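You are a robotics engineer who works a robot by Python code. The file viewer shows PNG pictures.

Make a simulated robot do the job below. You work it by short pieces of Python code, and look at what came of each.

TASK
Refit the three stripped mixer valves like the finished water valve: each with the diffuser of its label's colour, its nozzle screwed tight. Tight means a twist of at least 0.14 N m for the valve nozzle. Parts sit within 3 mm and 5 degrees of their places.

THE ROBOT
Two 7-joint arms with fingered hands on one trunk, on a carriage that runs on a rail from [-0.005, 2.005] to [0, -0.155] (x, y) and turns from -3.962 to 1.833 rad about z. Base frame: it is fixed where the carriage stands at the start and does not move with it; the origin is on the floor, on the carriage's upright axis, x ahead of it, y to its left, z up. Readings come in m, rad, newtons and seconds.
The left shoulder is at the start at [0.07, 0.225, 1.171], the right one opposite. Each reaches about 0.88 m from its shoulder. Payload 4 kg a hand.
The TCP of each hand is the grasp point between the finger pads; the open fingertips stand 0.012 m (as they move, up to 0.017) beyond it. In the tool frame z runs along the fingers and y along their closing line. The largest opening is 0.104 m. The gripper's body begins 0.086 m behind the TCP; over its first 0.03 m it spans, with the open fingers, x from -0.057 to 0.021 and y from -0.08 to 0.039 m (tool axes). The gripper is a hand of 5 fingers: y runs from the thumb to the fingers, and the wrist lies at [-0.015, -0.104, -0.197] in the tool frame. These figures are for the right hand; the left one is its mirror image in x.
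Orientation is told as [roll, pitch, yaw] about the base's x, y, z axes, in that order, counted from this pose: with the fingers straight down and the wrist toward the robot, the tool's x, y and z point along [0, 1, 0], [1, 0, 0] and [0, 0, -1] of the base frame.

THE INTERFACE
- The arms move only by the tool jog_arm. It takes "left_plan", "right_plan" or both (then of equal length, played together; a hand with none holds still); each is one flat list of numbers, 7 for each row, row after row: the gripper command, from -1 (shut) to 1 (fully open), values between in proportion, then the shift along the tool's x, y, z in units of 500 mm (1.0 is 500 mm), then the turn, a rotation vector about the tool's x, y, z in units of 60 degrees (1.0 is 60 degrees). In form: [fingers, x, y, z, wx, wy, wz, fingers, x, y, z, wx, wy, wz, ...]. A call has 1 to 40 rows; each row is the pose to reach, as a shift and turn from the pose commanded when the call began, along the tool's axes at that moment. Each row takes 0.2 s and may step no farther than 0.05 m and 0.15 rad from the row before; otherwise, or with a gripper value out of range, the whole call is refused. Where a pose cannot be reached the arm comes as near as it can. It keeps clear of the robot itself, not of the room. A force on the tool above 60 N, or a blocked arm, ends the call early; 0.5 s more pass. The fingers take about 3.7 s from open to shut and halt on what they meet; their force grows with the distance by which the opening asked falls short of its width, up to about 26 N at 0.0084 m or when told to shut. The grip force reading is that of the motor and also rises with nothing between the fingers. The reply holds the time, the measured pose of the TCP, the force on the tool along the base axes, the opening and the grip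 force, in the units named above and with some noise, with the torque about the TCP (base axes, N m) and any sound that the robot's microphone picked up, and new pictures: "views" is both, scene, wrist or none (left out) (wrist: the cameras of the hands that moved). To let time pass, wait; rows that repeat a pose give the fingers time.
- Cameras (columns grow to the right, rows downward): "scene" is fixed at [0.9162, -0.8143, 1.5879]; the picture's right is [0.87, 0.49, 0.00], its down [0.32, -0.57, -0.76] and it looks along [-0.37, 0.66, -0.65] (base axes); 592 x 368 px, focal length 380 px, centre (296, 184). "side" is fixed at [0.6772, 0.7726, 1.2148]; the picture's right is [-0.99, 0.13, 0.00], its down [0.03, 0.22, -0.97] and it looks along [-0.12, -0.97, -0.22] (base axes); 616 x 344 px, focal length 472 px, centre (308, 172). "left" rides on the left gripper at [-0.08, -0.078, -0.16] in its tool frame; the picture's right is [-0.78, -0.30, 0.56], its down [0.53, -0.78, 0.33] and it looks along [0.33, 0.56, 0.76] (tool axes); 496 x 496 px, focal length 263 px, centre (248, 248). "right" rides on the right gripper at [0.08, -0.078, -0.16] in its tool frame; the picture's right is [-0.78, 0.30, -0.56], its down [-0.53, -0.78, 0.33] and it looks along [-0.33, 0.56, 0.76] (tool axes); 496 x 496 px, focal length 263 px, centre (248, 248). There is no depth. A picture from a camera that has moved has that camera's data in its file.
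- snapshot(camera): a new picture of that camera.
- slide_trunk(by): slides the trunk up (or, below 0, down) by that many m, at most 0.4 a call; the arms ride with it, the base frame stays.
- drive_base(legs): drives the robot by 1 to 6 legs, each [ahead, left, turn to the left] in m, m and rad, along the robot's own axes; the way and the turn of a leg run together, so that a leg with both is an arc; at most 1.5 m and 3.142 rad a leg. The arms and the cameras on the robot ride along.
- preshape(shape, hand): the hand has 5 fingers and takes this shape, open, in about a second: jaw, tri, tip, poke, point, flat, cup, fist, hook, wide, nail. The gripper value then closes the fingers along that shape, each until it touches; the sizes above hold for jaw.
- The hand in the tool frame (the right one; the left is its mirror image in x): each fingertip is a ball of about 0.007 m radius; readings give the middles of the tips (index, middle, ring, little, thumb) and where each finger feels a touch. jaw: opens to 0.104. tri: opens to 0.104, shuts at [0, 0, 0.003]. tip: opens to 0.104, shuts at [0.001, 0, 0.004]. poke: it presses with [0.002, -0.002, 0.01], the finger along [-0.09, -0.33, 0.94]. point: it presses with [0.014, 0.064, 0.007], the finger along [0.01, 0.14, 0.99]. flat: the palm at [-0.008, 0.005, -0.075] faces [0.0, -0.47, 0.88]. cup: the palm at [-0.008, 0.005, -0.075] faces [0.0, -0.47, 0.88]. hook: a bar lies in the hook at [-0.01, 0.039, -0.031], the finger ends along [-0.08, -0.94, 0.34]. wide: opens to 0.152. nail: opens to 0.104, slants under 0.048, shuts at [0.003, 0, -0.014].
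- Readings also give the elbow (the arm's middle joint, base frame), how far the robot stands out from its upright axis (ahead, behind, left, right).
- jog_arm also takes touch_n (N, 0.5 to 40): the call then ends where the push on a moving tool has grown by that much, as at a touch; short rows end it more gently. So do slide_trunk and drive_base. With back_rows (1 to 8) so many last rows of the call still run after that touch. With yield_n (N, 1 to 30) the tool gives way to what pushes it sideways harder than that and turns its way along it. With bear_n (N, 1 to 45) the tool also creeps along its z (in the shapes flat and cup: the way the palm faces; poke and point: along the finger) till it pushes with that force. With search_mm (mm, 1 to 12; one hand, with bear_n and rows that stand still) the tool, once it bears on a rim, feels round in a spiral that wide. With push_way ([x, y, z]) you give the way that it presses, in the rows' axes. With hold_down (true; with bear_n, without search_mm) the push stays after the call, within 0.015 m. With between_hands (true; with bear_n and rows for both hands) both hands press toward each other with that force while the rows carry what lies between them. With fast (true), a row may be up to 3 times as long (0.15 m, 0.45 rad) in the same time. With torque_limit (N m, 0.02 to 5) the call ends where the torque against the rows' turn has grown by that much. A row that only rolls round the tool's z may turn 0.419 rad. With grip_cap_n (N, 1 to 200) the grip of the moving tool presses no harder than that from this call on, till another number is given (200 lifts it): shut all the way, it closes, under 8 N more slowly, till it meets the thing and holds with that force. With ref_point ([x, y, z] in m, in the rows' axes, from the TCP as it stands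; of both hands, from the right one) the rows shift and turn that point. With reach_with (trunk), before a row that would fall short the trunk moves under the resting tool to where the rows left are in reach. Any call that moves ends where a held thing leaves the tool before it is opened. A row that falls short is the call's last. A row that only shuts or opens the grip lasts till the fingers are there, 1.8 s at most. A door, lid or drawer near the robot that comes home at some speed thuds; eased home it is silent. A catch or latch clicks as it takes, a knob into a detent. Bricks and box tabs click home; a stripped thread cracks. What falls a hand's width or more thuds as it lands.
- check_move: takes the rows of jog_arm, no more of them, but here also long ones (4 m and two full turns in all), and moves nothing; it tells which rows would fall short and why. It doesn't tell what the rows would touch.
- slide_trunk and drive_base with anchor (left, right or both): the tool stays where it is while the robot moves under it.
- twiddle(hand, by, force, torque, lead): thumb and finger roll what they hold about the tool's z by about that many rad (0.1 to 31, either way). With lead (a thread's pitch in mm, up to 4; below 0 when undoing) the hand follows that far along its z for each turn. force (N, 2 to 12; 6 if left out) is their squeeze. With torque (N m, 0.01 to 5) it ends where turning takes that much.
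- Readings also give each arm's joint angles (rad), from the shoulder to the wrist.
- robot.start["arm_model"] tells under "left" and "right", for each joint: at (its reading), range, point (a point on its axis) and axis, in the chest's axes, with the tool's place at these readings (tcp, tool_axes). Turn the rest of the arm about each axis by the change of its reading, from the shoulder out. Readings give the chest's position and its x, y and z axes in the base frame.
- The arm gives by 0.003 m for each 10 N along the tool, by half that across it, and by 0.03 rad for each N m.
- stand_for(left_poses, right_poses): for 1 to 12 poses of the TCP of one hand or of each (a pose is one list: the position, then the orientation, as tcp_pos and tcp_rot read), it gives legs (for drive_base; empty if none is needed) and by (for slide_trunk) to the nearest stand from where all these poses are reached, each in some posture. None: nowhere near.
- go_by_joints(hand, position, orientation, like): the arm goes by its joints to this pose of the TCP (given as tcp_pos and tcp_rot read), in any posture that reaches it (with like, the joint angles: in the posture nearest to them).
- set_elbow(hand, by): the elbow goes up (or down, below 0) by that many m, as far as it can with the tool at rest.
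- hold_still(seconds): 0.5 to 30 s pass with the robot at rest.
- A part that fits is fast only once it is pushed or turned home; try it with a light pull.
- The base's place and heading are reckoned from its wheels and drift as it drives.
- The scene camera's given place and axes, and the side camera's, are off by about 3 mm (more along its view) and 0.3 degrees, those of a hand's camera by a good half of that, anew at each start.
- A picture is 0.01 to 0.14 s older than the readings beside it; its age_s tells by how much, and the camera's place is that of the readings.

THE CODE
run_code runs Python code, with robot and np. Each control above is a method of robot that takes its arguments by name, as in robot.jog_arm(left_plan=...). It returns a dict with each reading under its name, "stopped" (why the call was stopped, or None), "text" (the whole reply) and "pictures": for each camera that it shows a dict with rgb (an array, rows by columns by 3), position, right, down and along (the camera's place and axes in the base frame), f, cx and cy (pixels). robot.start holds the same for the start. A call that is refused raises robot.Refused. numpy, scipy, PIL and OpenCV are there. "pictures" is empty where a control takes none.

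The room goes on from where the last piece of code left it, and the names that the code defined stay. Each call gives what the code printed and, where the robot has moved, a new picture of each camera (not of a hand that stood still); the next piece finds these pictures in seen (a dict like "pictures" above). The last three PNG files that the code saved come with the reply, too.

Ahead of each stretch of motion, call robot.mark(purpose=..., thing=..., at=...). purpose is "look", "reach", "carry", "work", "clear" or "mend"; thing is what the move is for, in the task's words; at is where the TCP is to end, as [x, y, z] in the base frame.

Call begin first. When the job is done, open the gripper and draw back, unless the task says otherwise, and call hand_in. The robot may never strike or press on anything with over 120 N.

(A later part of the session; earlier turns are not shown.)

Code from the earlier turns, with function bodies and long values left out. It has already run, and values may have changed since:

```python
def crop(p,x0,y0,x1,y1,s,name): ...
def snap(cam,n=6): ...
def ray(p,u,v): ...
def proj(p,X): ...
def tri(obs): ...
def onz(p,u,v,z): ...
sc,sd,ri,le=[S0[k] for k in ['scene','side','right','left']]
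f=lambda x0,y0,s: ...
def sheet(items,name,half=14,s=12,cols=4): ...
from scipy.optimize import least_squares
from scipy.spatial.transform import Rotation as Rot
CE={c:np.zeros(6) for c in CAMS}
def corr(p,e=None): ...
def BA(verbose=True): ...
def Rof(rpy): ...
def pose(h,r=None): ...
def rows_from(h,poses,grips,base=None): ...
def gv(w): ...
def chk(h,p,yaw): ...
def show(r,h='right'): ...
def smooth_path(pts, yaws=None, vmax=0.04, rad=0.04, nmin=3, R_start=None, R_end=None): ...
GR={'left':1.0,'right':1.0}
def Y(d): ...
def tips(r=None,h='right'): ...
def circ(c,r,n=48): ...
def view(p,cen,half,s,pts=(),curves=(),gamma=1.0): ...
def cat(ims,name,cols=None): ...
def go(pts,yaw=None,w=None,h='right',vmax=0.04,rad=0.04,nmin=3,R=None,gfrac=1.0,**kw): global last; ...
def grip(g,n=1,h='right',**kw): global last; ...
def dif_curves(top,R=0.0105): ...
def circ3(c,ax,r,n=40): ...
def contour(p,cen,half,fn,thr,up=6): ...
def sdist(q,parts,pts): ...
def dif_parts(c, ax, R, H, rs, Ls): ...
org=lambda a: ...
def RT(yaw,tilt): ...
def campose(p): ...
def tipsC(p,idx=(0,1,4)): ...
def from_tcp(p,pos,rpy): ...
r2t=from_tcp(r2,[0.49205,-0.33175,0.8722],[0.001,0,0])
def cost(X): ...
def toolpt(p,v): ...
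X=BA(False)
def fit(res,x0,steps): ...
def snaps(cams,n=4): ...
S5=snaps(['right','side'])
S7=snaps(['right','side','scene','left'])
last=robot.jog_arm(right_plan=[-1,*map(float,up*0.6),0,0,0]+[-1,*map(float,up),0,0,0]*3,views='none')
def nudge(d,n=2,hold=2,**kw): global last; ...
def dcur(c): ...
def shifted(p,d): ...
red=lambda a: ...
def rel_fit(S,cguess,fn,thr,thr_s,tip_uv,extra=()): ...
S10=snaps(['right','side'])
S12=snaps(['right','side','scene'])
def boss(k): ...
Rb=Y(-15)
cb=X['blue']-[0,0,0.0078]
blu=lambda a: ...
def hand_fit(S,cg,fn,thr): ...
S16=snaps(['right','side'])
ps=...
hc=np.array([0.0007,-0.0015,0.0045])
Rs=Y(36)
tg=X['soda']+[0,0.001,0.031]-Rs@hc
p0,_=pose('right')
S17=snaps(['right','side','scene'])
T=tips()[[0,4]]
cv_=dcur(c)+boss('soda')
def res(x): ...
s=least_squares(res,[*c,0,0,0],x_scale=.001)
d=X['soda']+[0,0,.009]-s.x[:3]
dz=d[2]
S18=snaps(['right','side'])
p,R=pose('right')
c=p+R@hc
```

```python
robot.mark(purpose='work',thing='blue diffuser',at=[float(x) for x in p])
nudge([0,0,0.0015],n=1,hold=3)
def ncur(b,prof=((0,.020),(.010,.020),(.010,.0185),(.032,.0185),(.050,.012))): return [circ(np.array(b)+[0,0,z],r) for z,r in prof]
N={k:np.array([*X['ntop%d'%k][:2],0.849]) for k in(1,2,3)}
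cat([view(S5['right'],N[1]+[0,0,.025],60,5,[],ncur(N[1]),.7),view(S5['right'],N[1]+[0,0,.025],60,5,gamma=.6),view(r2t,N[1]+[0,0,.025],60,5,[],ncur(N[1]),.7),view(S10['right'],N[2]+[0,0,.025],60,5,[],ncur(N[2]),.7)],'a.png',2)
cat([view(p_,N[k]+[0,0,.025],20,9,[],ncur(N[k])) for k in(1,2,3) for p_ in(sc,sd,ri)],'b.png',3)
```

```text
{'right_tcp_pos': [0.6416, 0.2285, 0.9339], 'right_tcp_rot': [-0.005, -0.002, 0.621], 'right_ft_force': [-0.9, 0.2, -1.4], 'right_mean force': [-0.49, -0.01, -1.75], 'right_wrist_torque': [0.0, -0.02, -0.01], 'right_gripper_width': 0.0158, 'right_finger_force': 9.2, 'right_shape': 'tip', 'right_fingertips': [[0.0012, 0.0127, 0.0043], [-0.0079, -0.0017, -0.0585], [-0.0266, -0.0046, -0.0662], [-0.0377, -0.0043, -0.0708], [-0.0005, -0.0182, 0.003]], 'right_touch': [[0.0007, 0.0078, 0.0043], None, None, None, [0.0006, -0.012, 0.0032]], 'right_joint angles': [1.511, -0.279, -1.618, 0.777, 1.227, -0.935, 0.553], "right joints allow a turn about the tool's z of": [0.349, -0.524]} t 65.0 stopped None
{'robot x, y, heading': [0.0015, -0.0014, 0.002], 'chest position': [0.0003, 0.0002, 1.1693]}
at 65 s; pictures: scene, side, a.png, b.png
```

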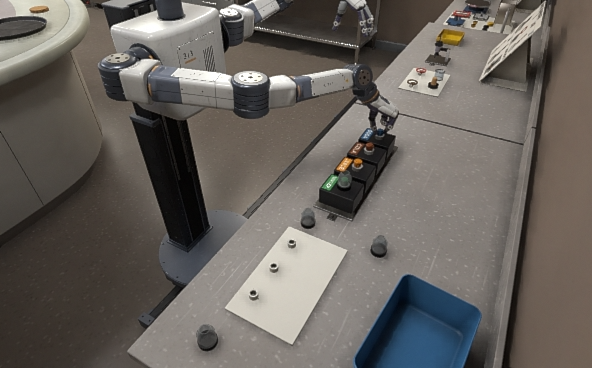

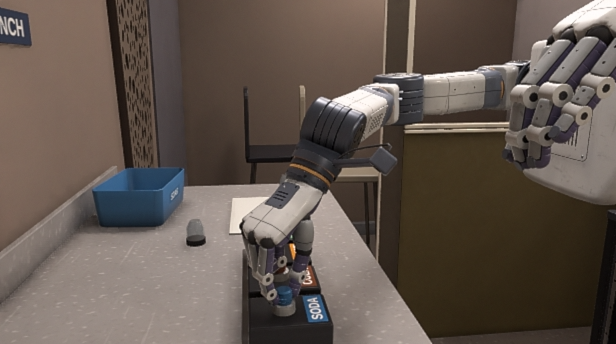

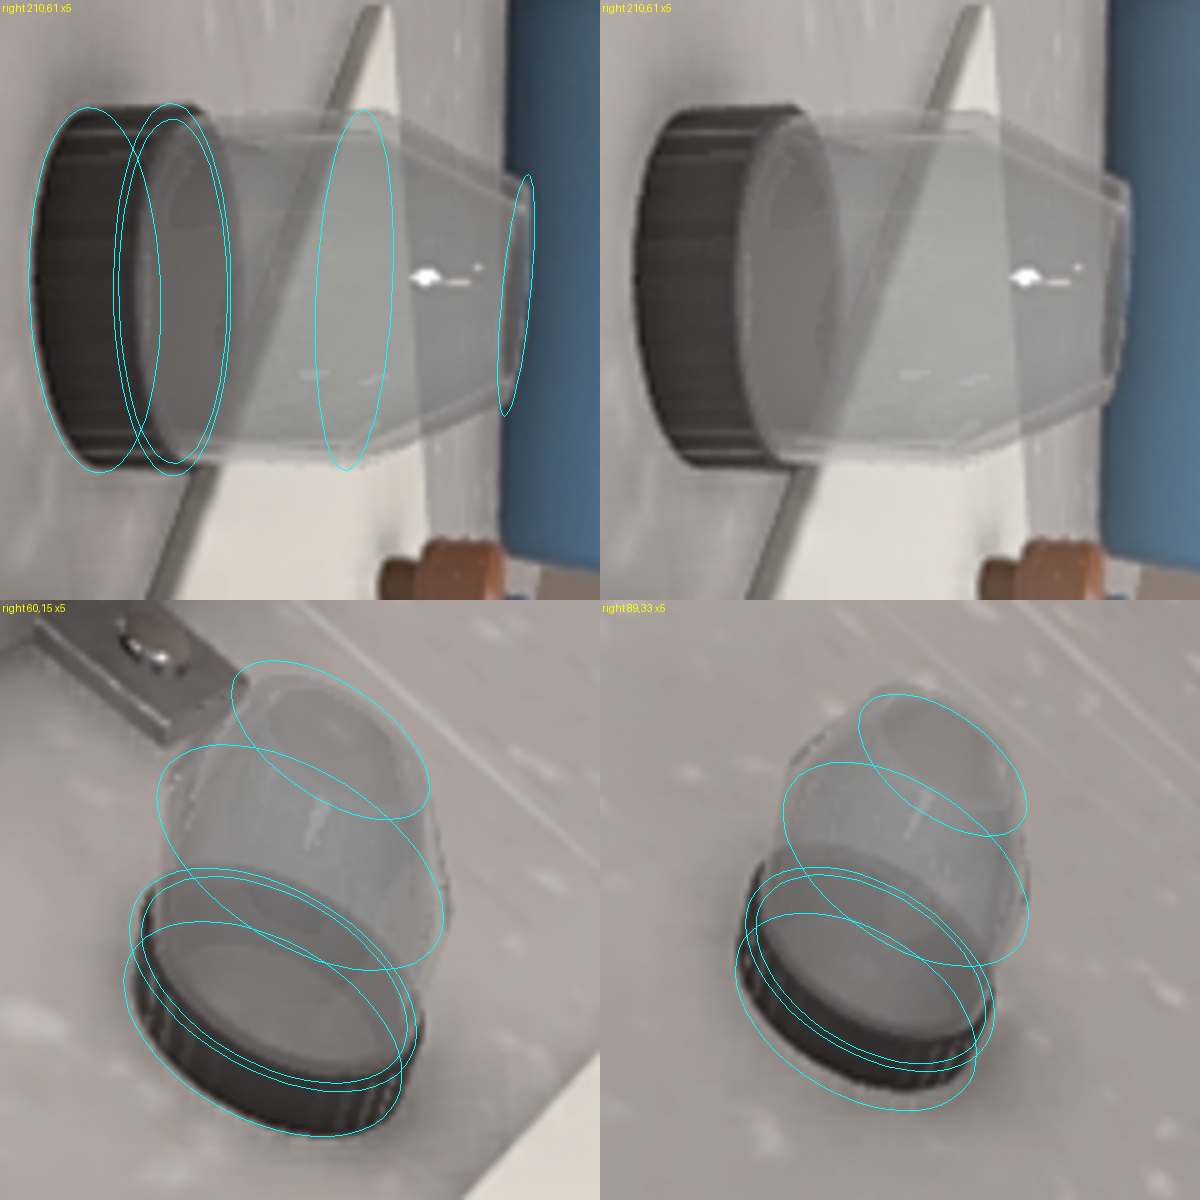

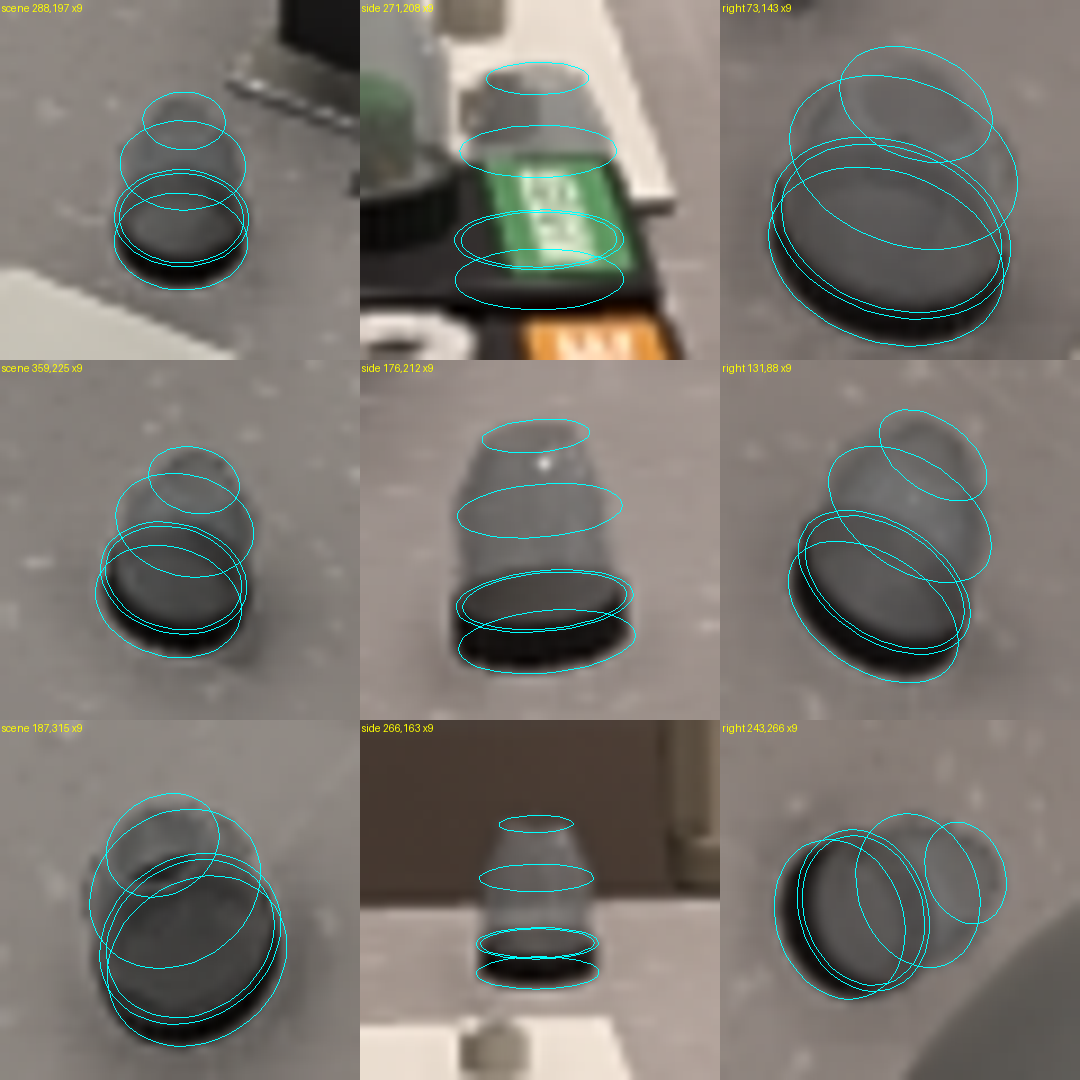

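```python
PROF=((0,.0197),(.012,.0197),(.033,.0183),(.049,.011))
def ncur(b): return [circ(np.array(b)+[0,0,z],r) for z,r in PROF]
N={1:np.array([0.5932,-0.1785,0.8495]),2:np.array([0.7917,-0.1775,0.8495]),3:np.array([0.5722,-0.5683,0.8495])}
p,R=pose('right')
robot.mark(purpose='clear',thing='blue diffuser',at=[float(p[0]),float(p[1]),1.0])
grip(gv(0.046),1)
hn=np.array([0.0005,-0.0012,0.004+0.026]) # nozzle foot in tool frame
Rn=Y(30);tg=N[1]-Rn@hn
robot.mark(purpose='reach',thing='nozzle for the juice valve',at=[float(x) for x in tg])
GR['right']=gv(0.064)
go([p+[0,0,0.07],[tg[0],tg[1],1.0],tg+[0,0,0.05]],R=Rn,rad=0.045)
S19=snaps(['right','side','scene'])
T=tips()[[0,4]];print(tg)
cat([view(S19['right'],N[1]+[0,0,.03],56,5,T,ncur(N[1])),view(S19['side'],N[1]+[0,0,.05],28,10,T,ncur(N[1])),view(S19['side'],X['soda']+[0,0,.02],28,10,[],[])],'a.png')
```

```text
{'right_tcp_pos': [0.6419, 0.2292, 0.9348], 'right_tcp_rot': [-0.005, -0.002, 0.621], 'right_ft_force': [1.0, 0.9, -0.1], 'right_mean force': [-0.05, 0.1, -0.76], 'right_wrist_torque': [-0.01, 0.0, -0.02], 'right_gripper_width': 0.0468, 'right_finger_force': 0.0, 'right_shape': 'tip', 'right_fingertips': [[0.0011, 0.0294, 0.0045], [-0.0072, -0.0044, -0.0479], [-0.0256, -0.0063, -0.0562], [-0.0358, -0.0089, -0.0624], [0.0006, -0.0317, 0.0026]], 'right_joint angles': [1.513, -0.279, -1.616, 0.777, 1.227, -0.935, 0.552], "right joints allow a turn about the tool's z of": [0.349, -0.524]} t 66.4 stopped None
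{'robot x, y, heading': [0.0015, -0.0014, 0.002], 'chest position': [0.0001, 0.0001, 1.1694]}
{'right_tcp_pos': [0.5963, -0.1781, 0.9274], 'right_tcp_rot': [0.0, -0.001, 0.528], 'right_ft_force': [0.2, 0.3, -0.4], 'right_wrist_torque': [0.01, 0.0, 0.01], 'right_gripper_width': 0.0623, 'right_finger_force': 0.1, 'right_shape': 'tip', 'right_fingertips': [[0.0008, 0.0389, 0.0034], [-0.0072, -0.0044, -0.0479], [-0.0253, -0.007, -0.0559], [-0.0358, -0.0089, -0.0624], [0.0002, -0.0399, 0.0031]], 'right_joint angles': [1.494, 0.899, -1.6, 1.784, 1.23, -0.897, 0.464], "right joints allow a turn about the tool's z of": [2.793, -2.967]} t 70.7 stopped None
{'robot x, y, heading': [0.0015, -0.0014, 0.002], 'chest position': [0.001, -0.0003, 1.1684]}
cam-tcp [-0.5 -1.6  0.4]
[ 0.59448923 -0.17833301  0.8795    ]
at 71 s; pictures: scene, right, side, a.png
```

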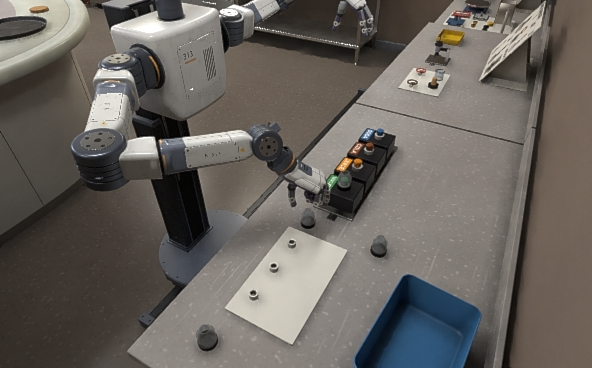

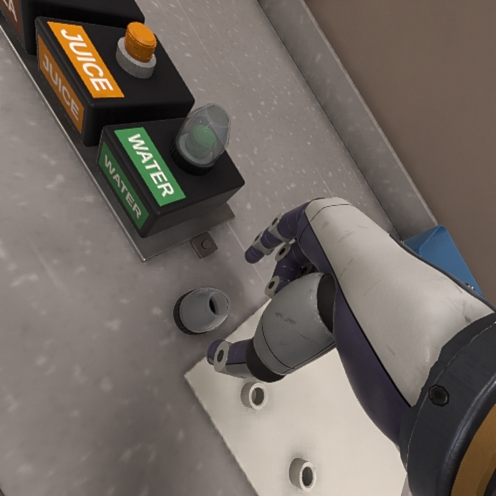

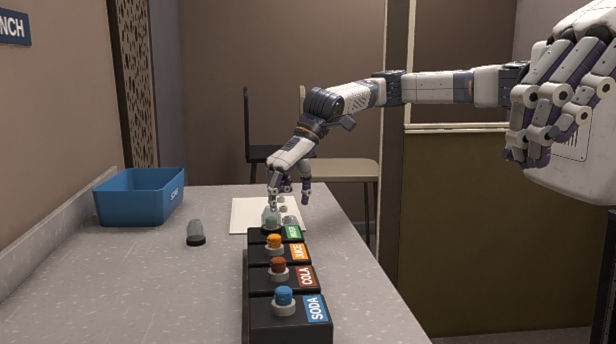

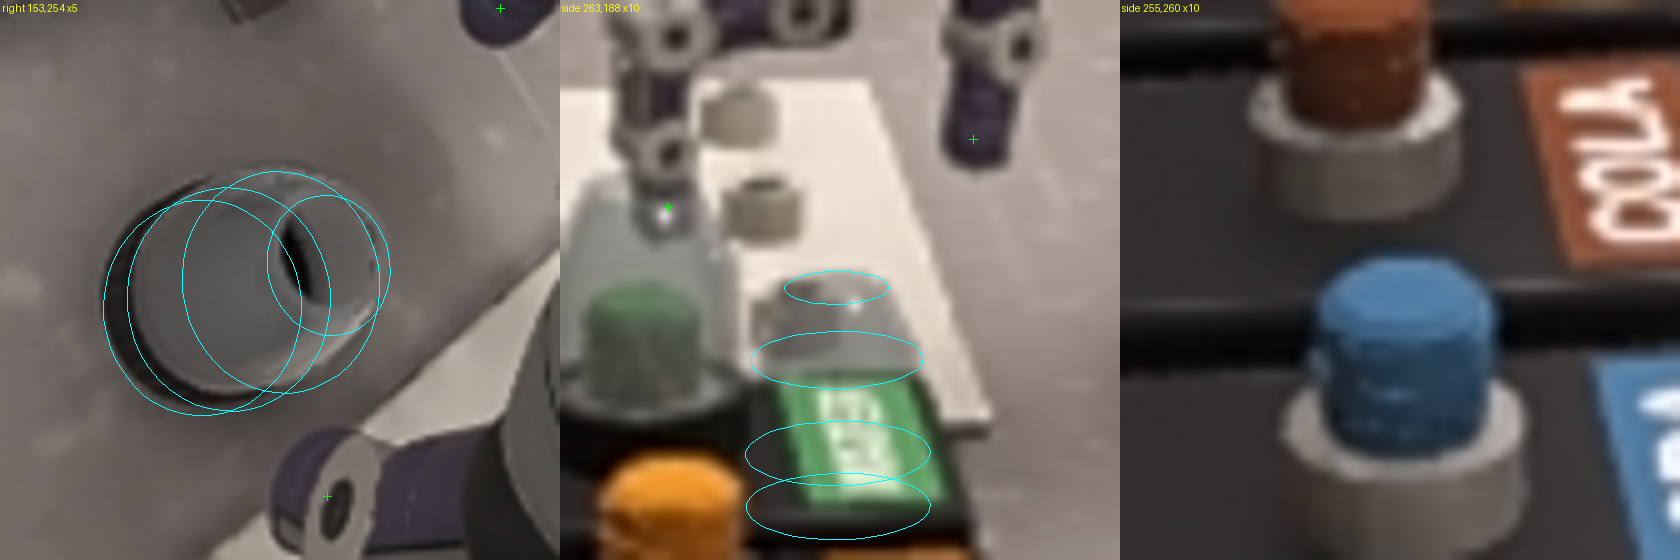

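```python
go([tg+[0.0012,0.0016,0]],R=Rn,vmax=0.011)
S20=snaps(['right','scene'])
T=tips()[[0,4]];p,R=pose('right')
cat([view(S20['right'],p,60,6,T,ncur(p+R@hn)),view(S20['scene'],p,24,15,T,[])],'a.png')
```

```text
{'right_tcp_pos': [0.595, -0.1766, 0.8802], 'right_tcp_rot': [0.003, 0.0, 0.523], 'right_ft_force': [0.0, -0.6, -0.3], 'right_wrist_torque': [0.04, 0.01, 0.02], 'right_gripper_width': 0.0623, 'right_finger_force': 0.1, 'right_shape': 'tip', 'right_fingertips': [[0.0008, 0.0389, 0.0034], [-0.0072, -0.0044, -0.0479], [-0.0253, -0.007, -0.0559], [-0.0358, -0.0089, -0.0624], [0.0002, -0.0399, 0.0031]], 'right_joint angles': [1.421, 0.881, -1.649, 1.758, 1.134, -0.81, 0.515], "right joints allow a turn about the tool's z of": [2.793, -2.967]} t 72.4 stopped None
{'robot x, y, heading': [0.0015, -0.0014, 0.002], 'chest position': [0.0004, -0.0005, 1.1701]}
cam-tcp [-0.3 -1.2  0.1]
at 72 s; pictures: scene, right, side, a.png
```

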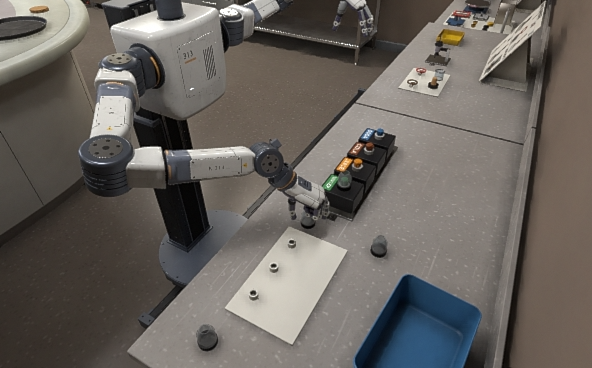

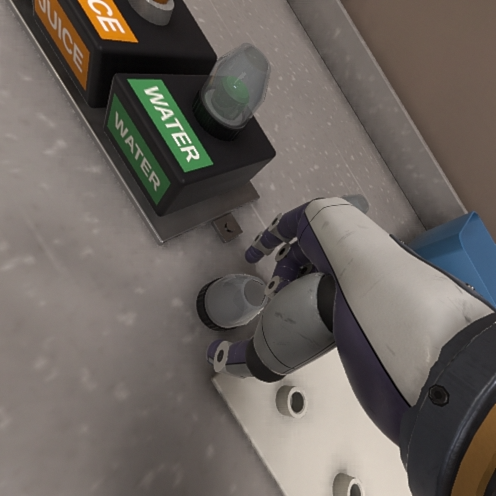

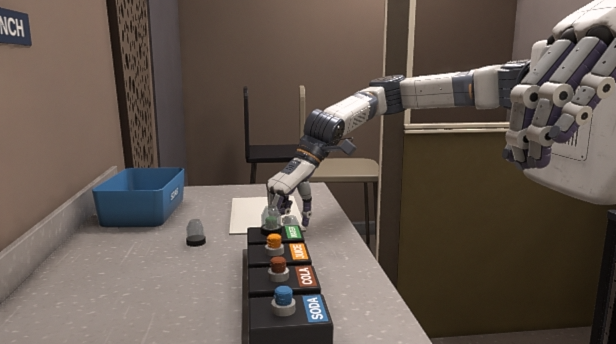

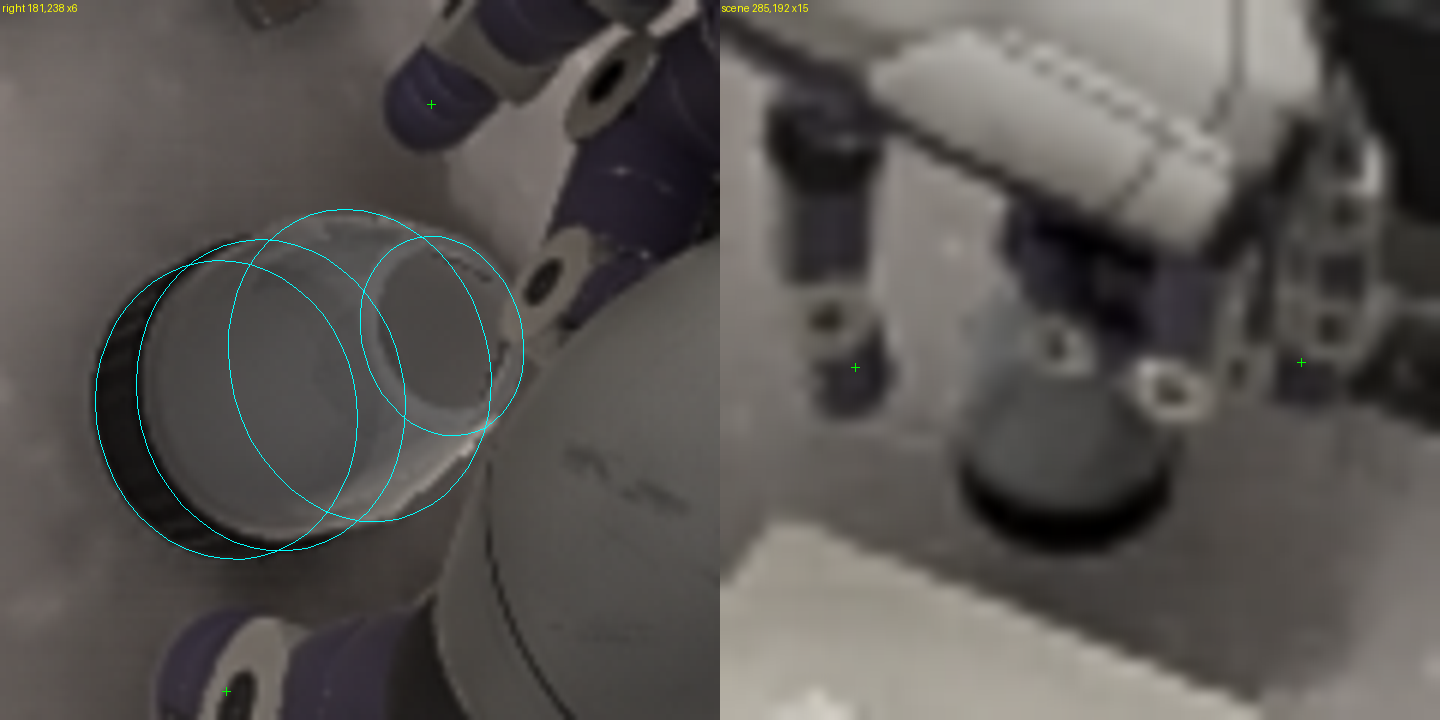

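```python
grip(-1,3,grip_cap_n=7.5)
S21=snaps(['right','scene'])
T=tips()[[0,4]];p,R=pose('right')
cat([view(S21['right'],p,60,6,T,ncur(p+R@hn)),view(S21['scene'],p,24,15,T,[])],'a.png')
for y0 in(80,100):
    ps=[(p+[0,0,.14],R),(X['juice']+[0,0,.1],Y(y0))]+[(X['juice']+[0,0,.025],Y(y)) for y in range(y0,-101,-20)]
    print(robot.check_move(right_plan=rows_from('right',ps,[-1]*len(ps)))['text'][:600])
```

```text
{'right_tcp_pos': [0.595, -0.1765, 0.8802], 'right_tcp_rot': [0.003, 0.0, 0.523], 'right_ft_force': [-0.2, 0.1, -0.9], 'right_mean force': [-0.12, 0.1, 0.13], 'right_wrist_torque': [-0.03, 0.0, -0.01], 'right_gripper_width': 0.0286, 'right_finger_force': 7.3, 'right_shape': 'tip', 'right_fingertips': [[-0.0005, 0.0208, 0.0041], [-0.0081, -0.0039, -0.0558], [-0.0254, -0.007, -0.0626], [-0.0359, -0.0085, -0.0688], [-0.0001, -0.0249, 0.0037]], 'right_touch': [[-0.0007, 0.0163, 0.0043], None, None, None, [0.0005, -0.0206, 0.0023]], 'right_joint angles': [1.421, 0.881, -1.648, 1.758, 1.134, -0.81, 0.515], "right joints allow a turn about the tool's z of": [2.793, -2.967]} t 74.9 stopped None
{'robot x, y, heading': [0.0015, -0.0014, 0.002], 'chest position': [0.0005, -0.0005, 1.1701]}
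cam-tcp [-0.4 -1.2  0.2]
right hand would fall short: row 12 (row 12: the arm would meet the robot's body; short by 0.0 m and 0.297 rad; no clear posture reaches the last pose from here; it does with the tool turned by [0.524, -0.087, 0.0] rad about the base axes; with reach_with the robot looks for a place from which the rows are in reach)
right fingertips at the last pose, as now bent (base frame): [[0.636, 0.016, 0.94], [0.633, 0.042, 1.0], [0.616, 0.048, 1.007], [0.606, 0.051, 1.013], [0.644, 0.062, 0.941]]
right hand would fall short: row 13 (row 13: the arm would meet the robot's body; short by 0.001 m and 0.297 rad; no clear posture reaches the last pose from here; it does with the tool turned by [0.524, -0.087, 0.0] rad about the base axes; with reach_with the robot looks for a place from which the rows are in reach)
right fingertips at the last pose, as now bent (base frame): [[0.636, 0.016, 0.94], [0.633, 0.042, 1.0], [0.616, 0.048, 1.007], [0.606, 0.051, 1.013], [0.644, 0.062, 0.941]]
at 75 s; pictures: scene, right, side, a.png
```

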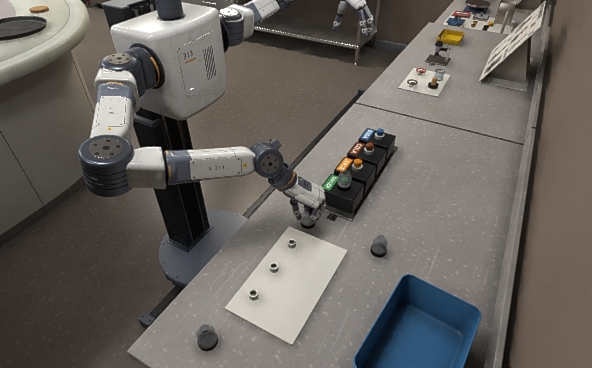

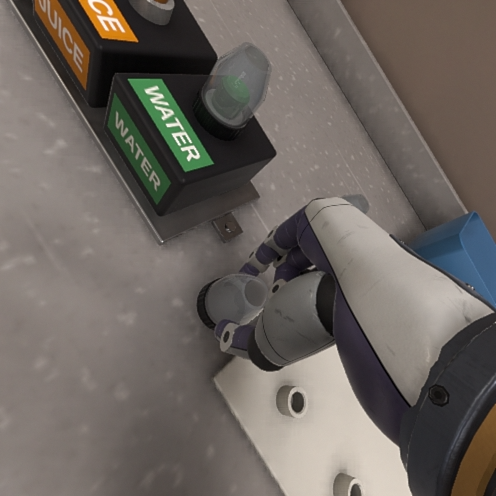

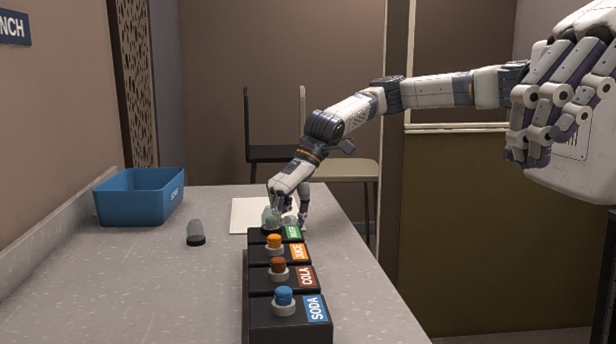

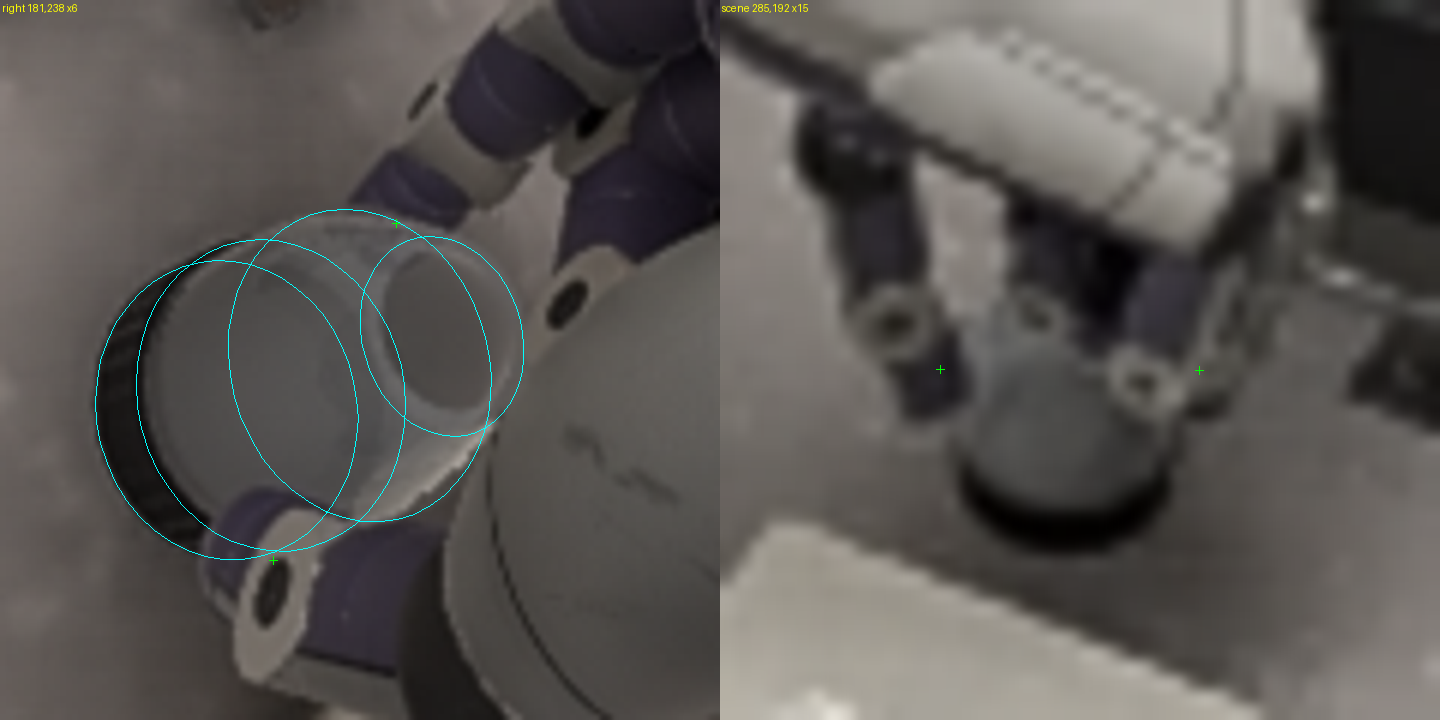

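```python
hn=np.array([0.0005,-0.0016,0.0302]);Rj=Y(70)
tg=X['juice']+[0,0,0.026]-Rj@hn
robot.mark(purpose='carry',thing='nozzle for the juice valve',at=[float(x) for x in tg-[0,0,0.03]])
p0,_=pose('right')
go([[p0[0],p0[1],1.025],[tg[0],tg[1],1.025],tg],R=Rj,rad=0.05)
S22=snaps(['right','side','scene'])
def nview(S,k):
    T=tips()[[0,4]];p,R=pose('right');b=p+R@hn;print('foot',np.round(b,4))
    cv_=ncur(b)+[circ(X[k],.0153),circ(X[k]-[0,0,.011],.0153)]
    cat([view(S['right'],b,50,6,T,cv_,.8),view(S['side'],b+[0,0,.01],33,9,T,cv_,.8),view(S['scene'],b+[0,0,.01],20,15,[b,X[k]],[],.8),view(S['side'],b+[0,0,.01],33,9,gamma=.7)],'a.png',2)
nview(S22,'juice')
```

```text
{'right_tcp_pos': [0.6415, 0.0397, 0.9761], 'right_tcp_rot': [0.001, 0.002, 1.22], 'right_ft_force': [-0.2, 0.5, -0.8], 'right_wrist_torque': [0.0, -0.01, -0.02], 'right_gripper_width': 0.0289, 'right_finger_force': 7.7, 'right_shape': 'tip', 'right_fingertips': [[-0.0005, 0.0208, 0.0041], [-0.0076, -0.0019, -0.0589], [-0.0252, -0.0042, -0.0647], [-0.0371, -0.0053, -0.0707], [-0.0001, -0.0249, 0.0037]], 'right_touch': [[0.0002, 0.0164, 0.0042], None, None, None, [0.0, -0.0196, 0.0025]], 'right_joint angles': [1.524, 0.279, -1.473, 1.169, 1.728, -1.025, -0.389], "right joints allow a turn about the tool's z of": [2.618, -0.698]} t 78.3 stopped None
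{'robot x, y, heading': [0.0015, -0.0014, 0.002], 'chest position': [0.0005, 0.0004, 1.1692]}
cam-tcp [ 0.4 -3.6 -0.2]
foot [0.6404 0.0383 0.9459]
at 78 s; pictures: scene, right, side, a.png
```

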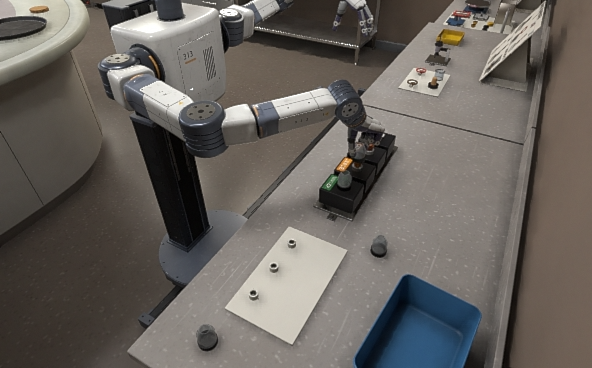

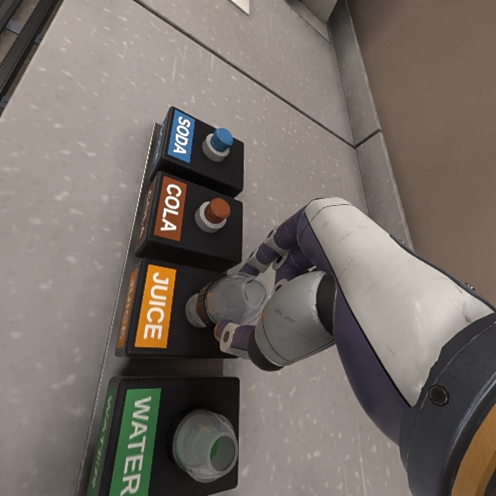

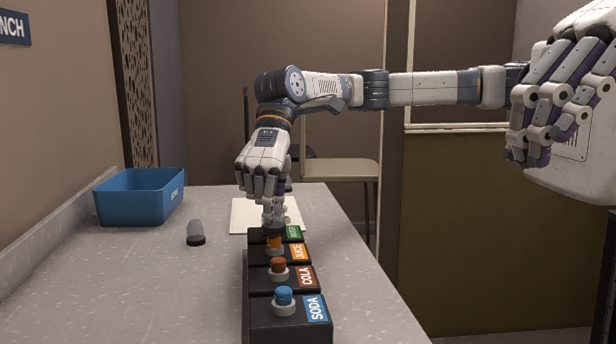

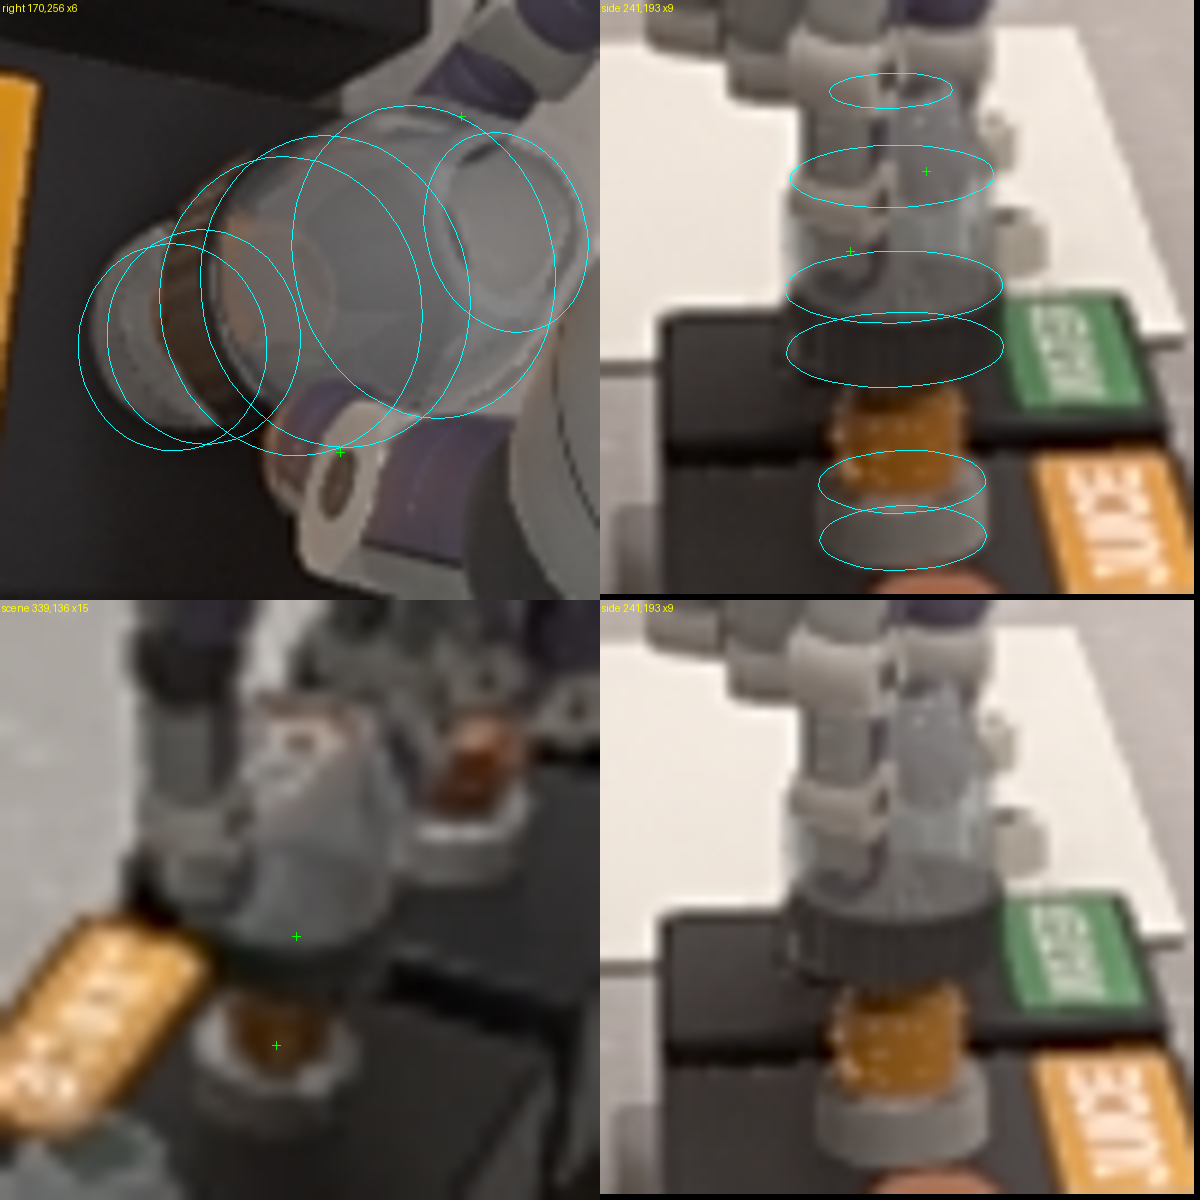

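```python
VY={'water':-0.057,'juice':X['juice'][1],'cola':X['cola'][1],'soda':X['soda'][1]}
LX=(0.5870,0.6128);LH=0.0343;LZ=0.9096
from scipy.ndimage import map_coordinates
def label_edges(p,q,span):
    img=np.asarray(p['rgb'],float);sat=img.max(-1)-img.min(-1);val=img.max(-1)
    out=[]
    for k,y in VY.items():
        cs=np.array([[LX[0],y-LH,LZ],[LX[1],y-LH,LZ],[LX[1],y+LH,LZ],[LX[0],y+LH,LZ]]);cen=proj(q,cs.mean(0))
        if (cs.mean(0)-q['position'])@q['along']<0.05: continue
        for i in range(4):
            a,b=cs[i],cs[(i+1)%4];ua,ub=proj(q,a),proj(q,b);n=np.array([ub[1]-ua[1],ua[0]-ub[0]]);n/=np.linalg.norm(n)
            if n@(ua-cen)<0:n=-n
            for t in np.linspace(.2,.8,5 if i%2==0 else 9):
                P_=a+(b-a)*t;u=proj(q,P_)
                if u.min()<8 or u.max()>488: continue
                s=np.arange(-span,span+.01,.1);xy=u+s[:,None]*n-0.5
                vv=map_coordinates(val,[xy[:,1],xy[:,0]],order=1);ss=map_coordinates(sat,[xy[:,1],xy[:,0]],order=1)
                if ss.max()<30 or vv[-1]>60 or ss[-1]>20: continue
                j=np.where(ss>0.5*ss.max())[0][-1];hi=vv[max(0,j-12)];lo=vv[-1]
                if hi-lo<25: continue
                j=np.where(vv>(hi+lo)/2)[0][-1];out.append((P_,u+s[j]*n,n))
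    return out
def locate(p):
    a0,_=campose(p)
    def mk(x):
        q=corr(p);Rr=Rot.from_rotvec(x[3:6]).as_matrix();q['position']=a0+x[:3]+Rr@(q['position']-a0)
        for k in('right','down','along'):q[k]=Rr@q[k]
        return q
    x=np.zeros(7)
    for span in(7,4,3):
        E=label_edges(p,mk(x),span);Pp=np.array([e[0] for e in E]);U=np.array([e[1] for e in E]);Nn=np.array([e[2] for e in E])
        s=least_squares(lambda x:np.r_[(((proj(mk(x),Pp)-U)*Nn).sum(1)-x[6])/.6,x[3:6]/.003,x[:3]/.004],x,x_scale=[.001]*6+[.3],loss='soft_l1');x=s.x
    print('n',len(E),'rms',round(float(np.std(s.fun[:len(E)]))*.6,2),'true-reading',np.round(x[:3]*1e3,1),np.round(x[3:6],4),round(x[6],2))
    return x[:3],mk(x)
ims=[]
for S,k in((S7,'cola'),(S12,'cola'),(S17,'soda'),(S22,'juice')):
    d,q=locate(S['right']);q['cam']='fix';CE['fix']=np.zeros(6)
    ims.append(view(q,X[k],28,7,[],[circ(X[k],.0153),circ(X[k]-[0,0,.0105],.0153),circ(X[k],.0062)]))
cat(ims,'a.png')
```

```text
n 33 rms 0.14 true-reading [ 0.6 -0.1 -3.3] [ 0.0004 -0.     -0.0015] 1.47
n 89 rms 0.23 true-reading [-1.2 -1.6  0. ] [ 0.0045  0.0009 -0.0004] 1.17
n 51 rms 0.22 true-reading [-0.8 -2.3  0.4] [ 0.0004  0.0006 -0.0017] 1.23
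n 95 rms 0.36 true-reading [-0.6 -2.7 -1.8] [ 0.0021  0.0001 -0.0019] 0.98
at 78 s; pictures: a.png
```

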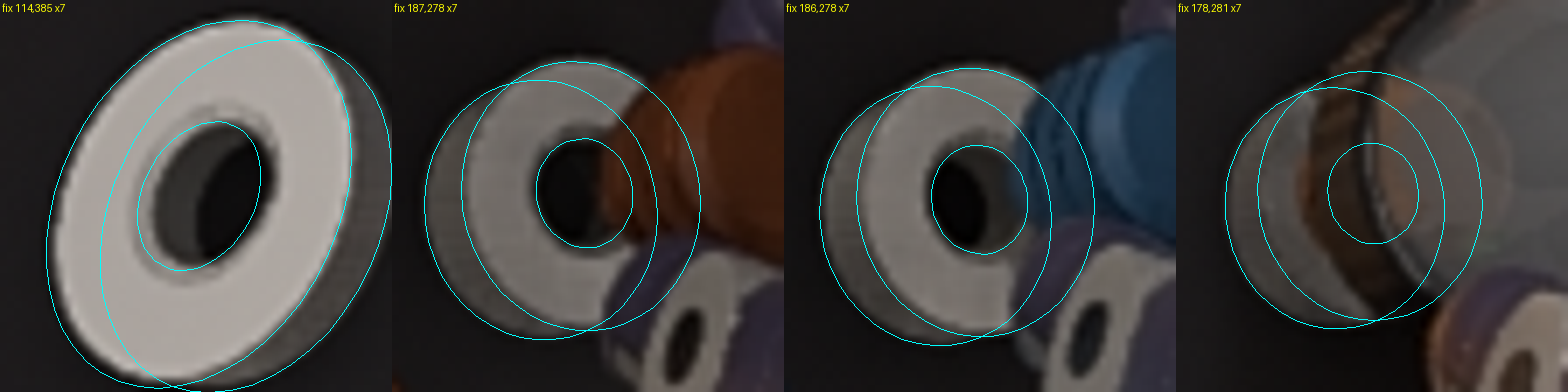

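```python
p,R=pose('right');d=np.array([-0.0004,0.0021,0])
go([p+d+[0,0,-0.007],p+d+[0,0,-0.036]],R=R,vmax=0.005,touch_n=3)
S23=snaps(['right','side','scene'])
dd,q=locate(S23['right'])
nview(S23,'juice')
```

```text
{'right_tcp_pos': [0.6407, 0.0401, 0.9443], 'right_tcp_rot': [0.001, 0.002, 1.218], 'right_ft_force': [0.0, -0.3, 0.4], 'right_wrist_torque': [0.01, 0.0, 0.0], 'right_gripper_width': 0.0283, 'right_finger_force': 7.6, 'right_shape': 'tip', 'right_fingertips': [[-0.0005, 0.0208, 0.0041], [-0.0076, -0.0019, -0.0589], [-0.0243, -0.0039, -0.0658], [-0.0371, -0.0053, -0.0707], [-0.0013, -0.0251, 0.0028]], 'right_touch': [[-0.0006, 0.0161, 0.0036], None, None, None, [-0.0001, -0.0207, 0.003]], 'right_joint angles': [1.477, 0.274, -1.499, 1.164, 1.71, -0.972, -0.403], "right joints allow a turn about the tool's z of": [2.618, -0.873]} t 81.0 stopped stopped in row 11 (right hand): the force on the tool changed by as much as was asked; the commanded pose now lies on the row's line, as far along as the tool got
{'robot x, y, heading': [0.0015, -0.0014, 0.002], 'chest position': [-0.0001, 0.0003, 1.1705], 'stopped in row 11 (right hand)': "the force on the tool changed by as much as was asked; the commanded pose now lies on the row's line, as far along as the tool got"}
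cam-tcp [1.5 0.1 0.8]
n 98 rms 0.43 true-reading [-0.2 -1.2 -1.3] [ 0.0015  0.0001 -0.0026] 1.03
foot [0.6396 0.0387 0.9141]
at 81 s; pictures: scene, right, side, a.png
```

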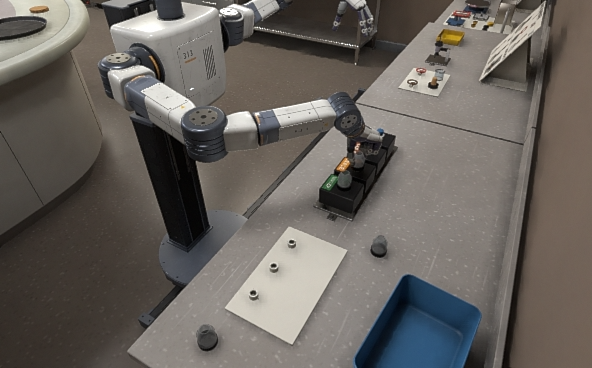

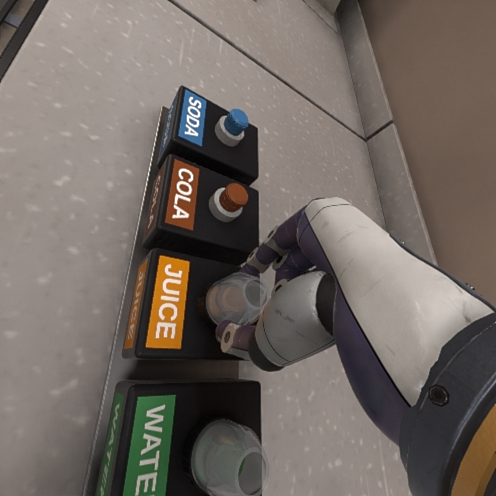

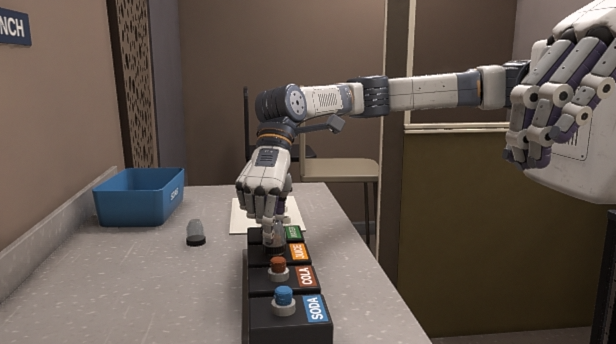

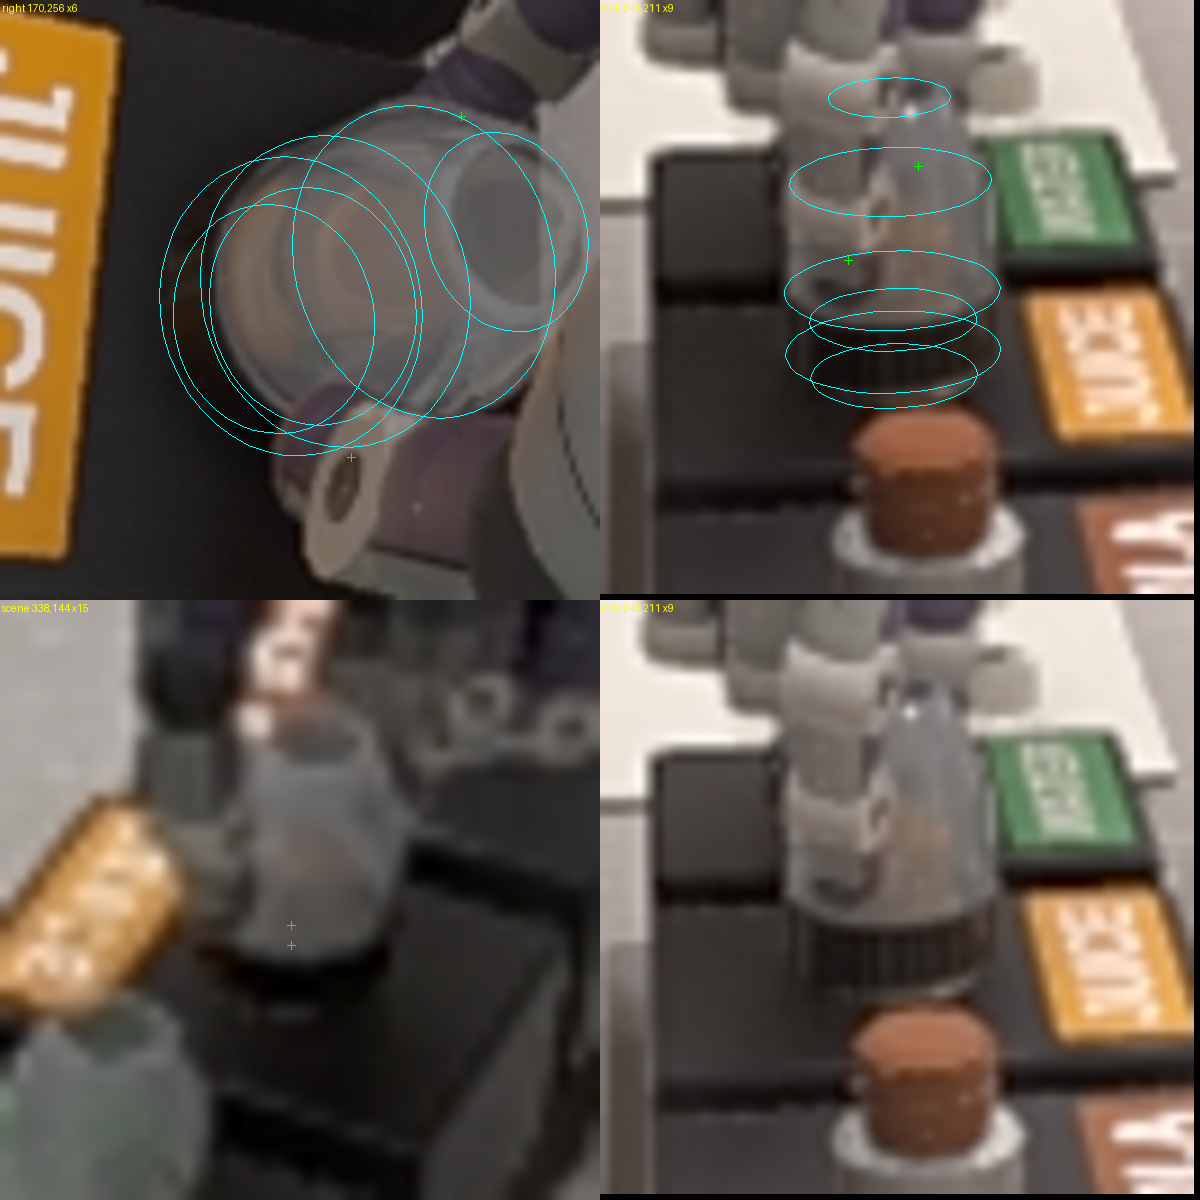

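```python
def roll(deg,step=0.15,ref=None,dz=0.0,**kw):
    global last
    a=np.radians(deg);n=int(np.ceil(abs(a)/step));rows=[]
    for k in range(1,n+1): rows+=[GR['right'],0,0,float(dz*k/n/0.5),0,0,float(a*k/n/np.radians(60))]
    ref=[float(hn[0]),float(hn[1]),0.0] if ref is None else [float(x) for x in ref]
    last=robot.jog_arm(right_plan=rows,ref_point=ref,views='none',**kw);show(last);return last
p,R=pose('right')
robot.mark(purpose='work',thing='nozzle of the juice valve',at=[float(p[0]),float(p[1]),0.940])
roll(125,bear_n=3,torque_limit=0.12,grip_cap_n=10)
S24=snaps(['right','side','scene'])
dd,q=locate(S24['right'])
nview(S24,'juice')
```

```text
{'right_tcp_pos': [0.6413, 0.0361, 0.9424], 'right_tcp_rot': [0.002, -0.003, -0.959], 'right_ft_force': [-0.2, -3.3, 2.1], 'right_wrist_torque': [0.01, 0.04, 0.05], 'right_gripper_width': 0.0284, 'right_finger_force': 9.4, 'right_shape': 'tip', 'right_fingertips': [[-0.0005, 0.0208, 0.0041], [-0.0076, -0.0019, -0.0589], [-0.0243, -0.0039, -0.0658], [-0.0371, -0.0053, -0.0707], [0.0005, -0.0252, 0.0036]], 'right_touch': [[-0.0007, 0.016, 0.0041], None, None, None, [0.0013, -0.0191, 0.0029]], 'right_joint angles': [1.529, -0.131, -1.609, 0.965, 0.972, -1.813, 1.998], "right joints allow a turn about the tool's z of": [0.349, -2.967]} t 84.4 stopped None
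{'robot x, y, heading': [0.0015, -0.0014, 0.002], 'chest position': [-0.0003, 0.0004, 1.1705]}
cam-tcp [-0.7  3.3  2.4]
n 33 rms 0.22 true-reading [-1.9 -0.7 -2.8] [ 0.0015 -0.0001  0.0152] 1.47
foot [0.6409 0.0377 0.9122]
at 84 s; pictures: scene, right, side, a.png
```

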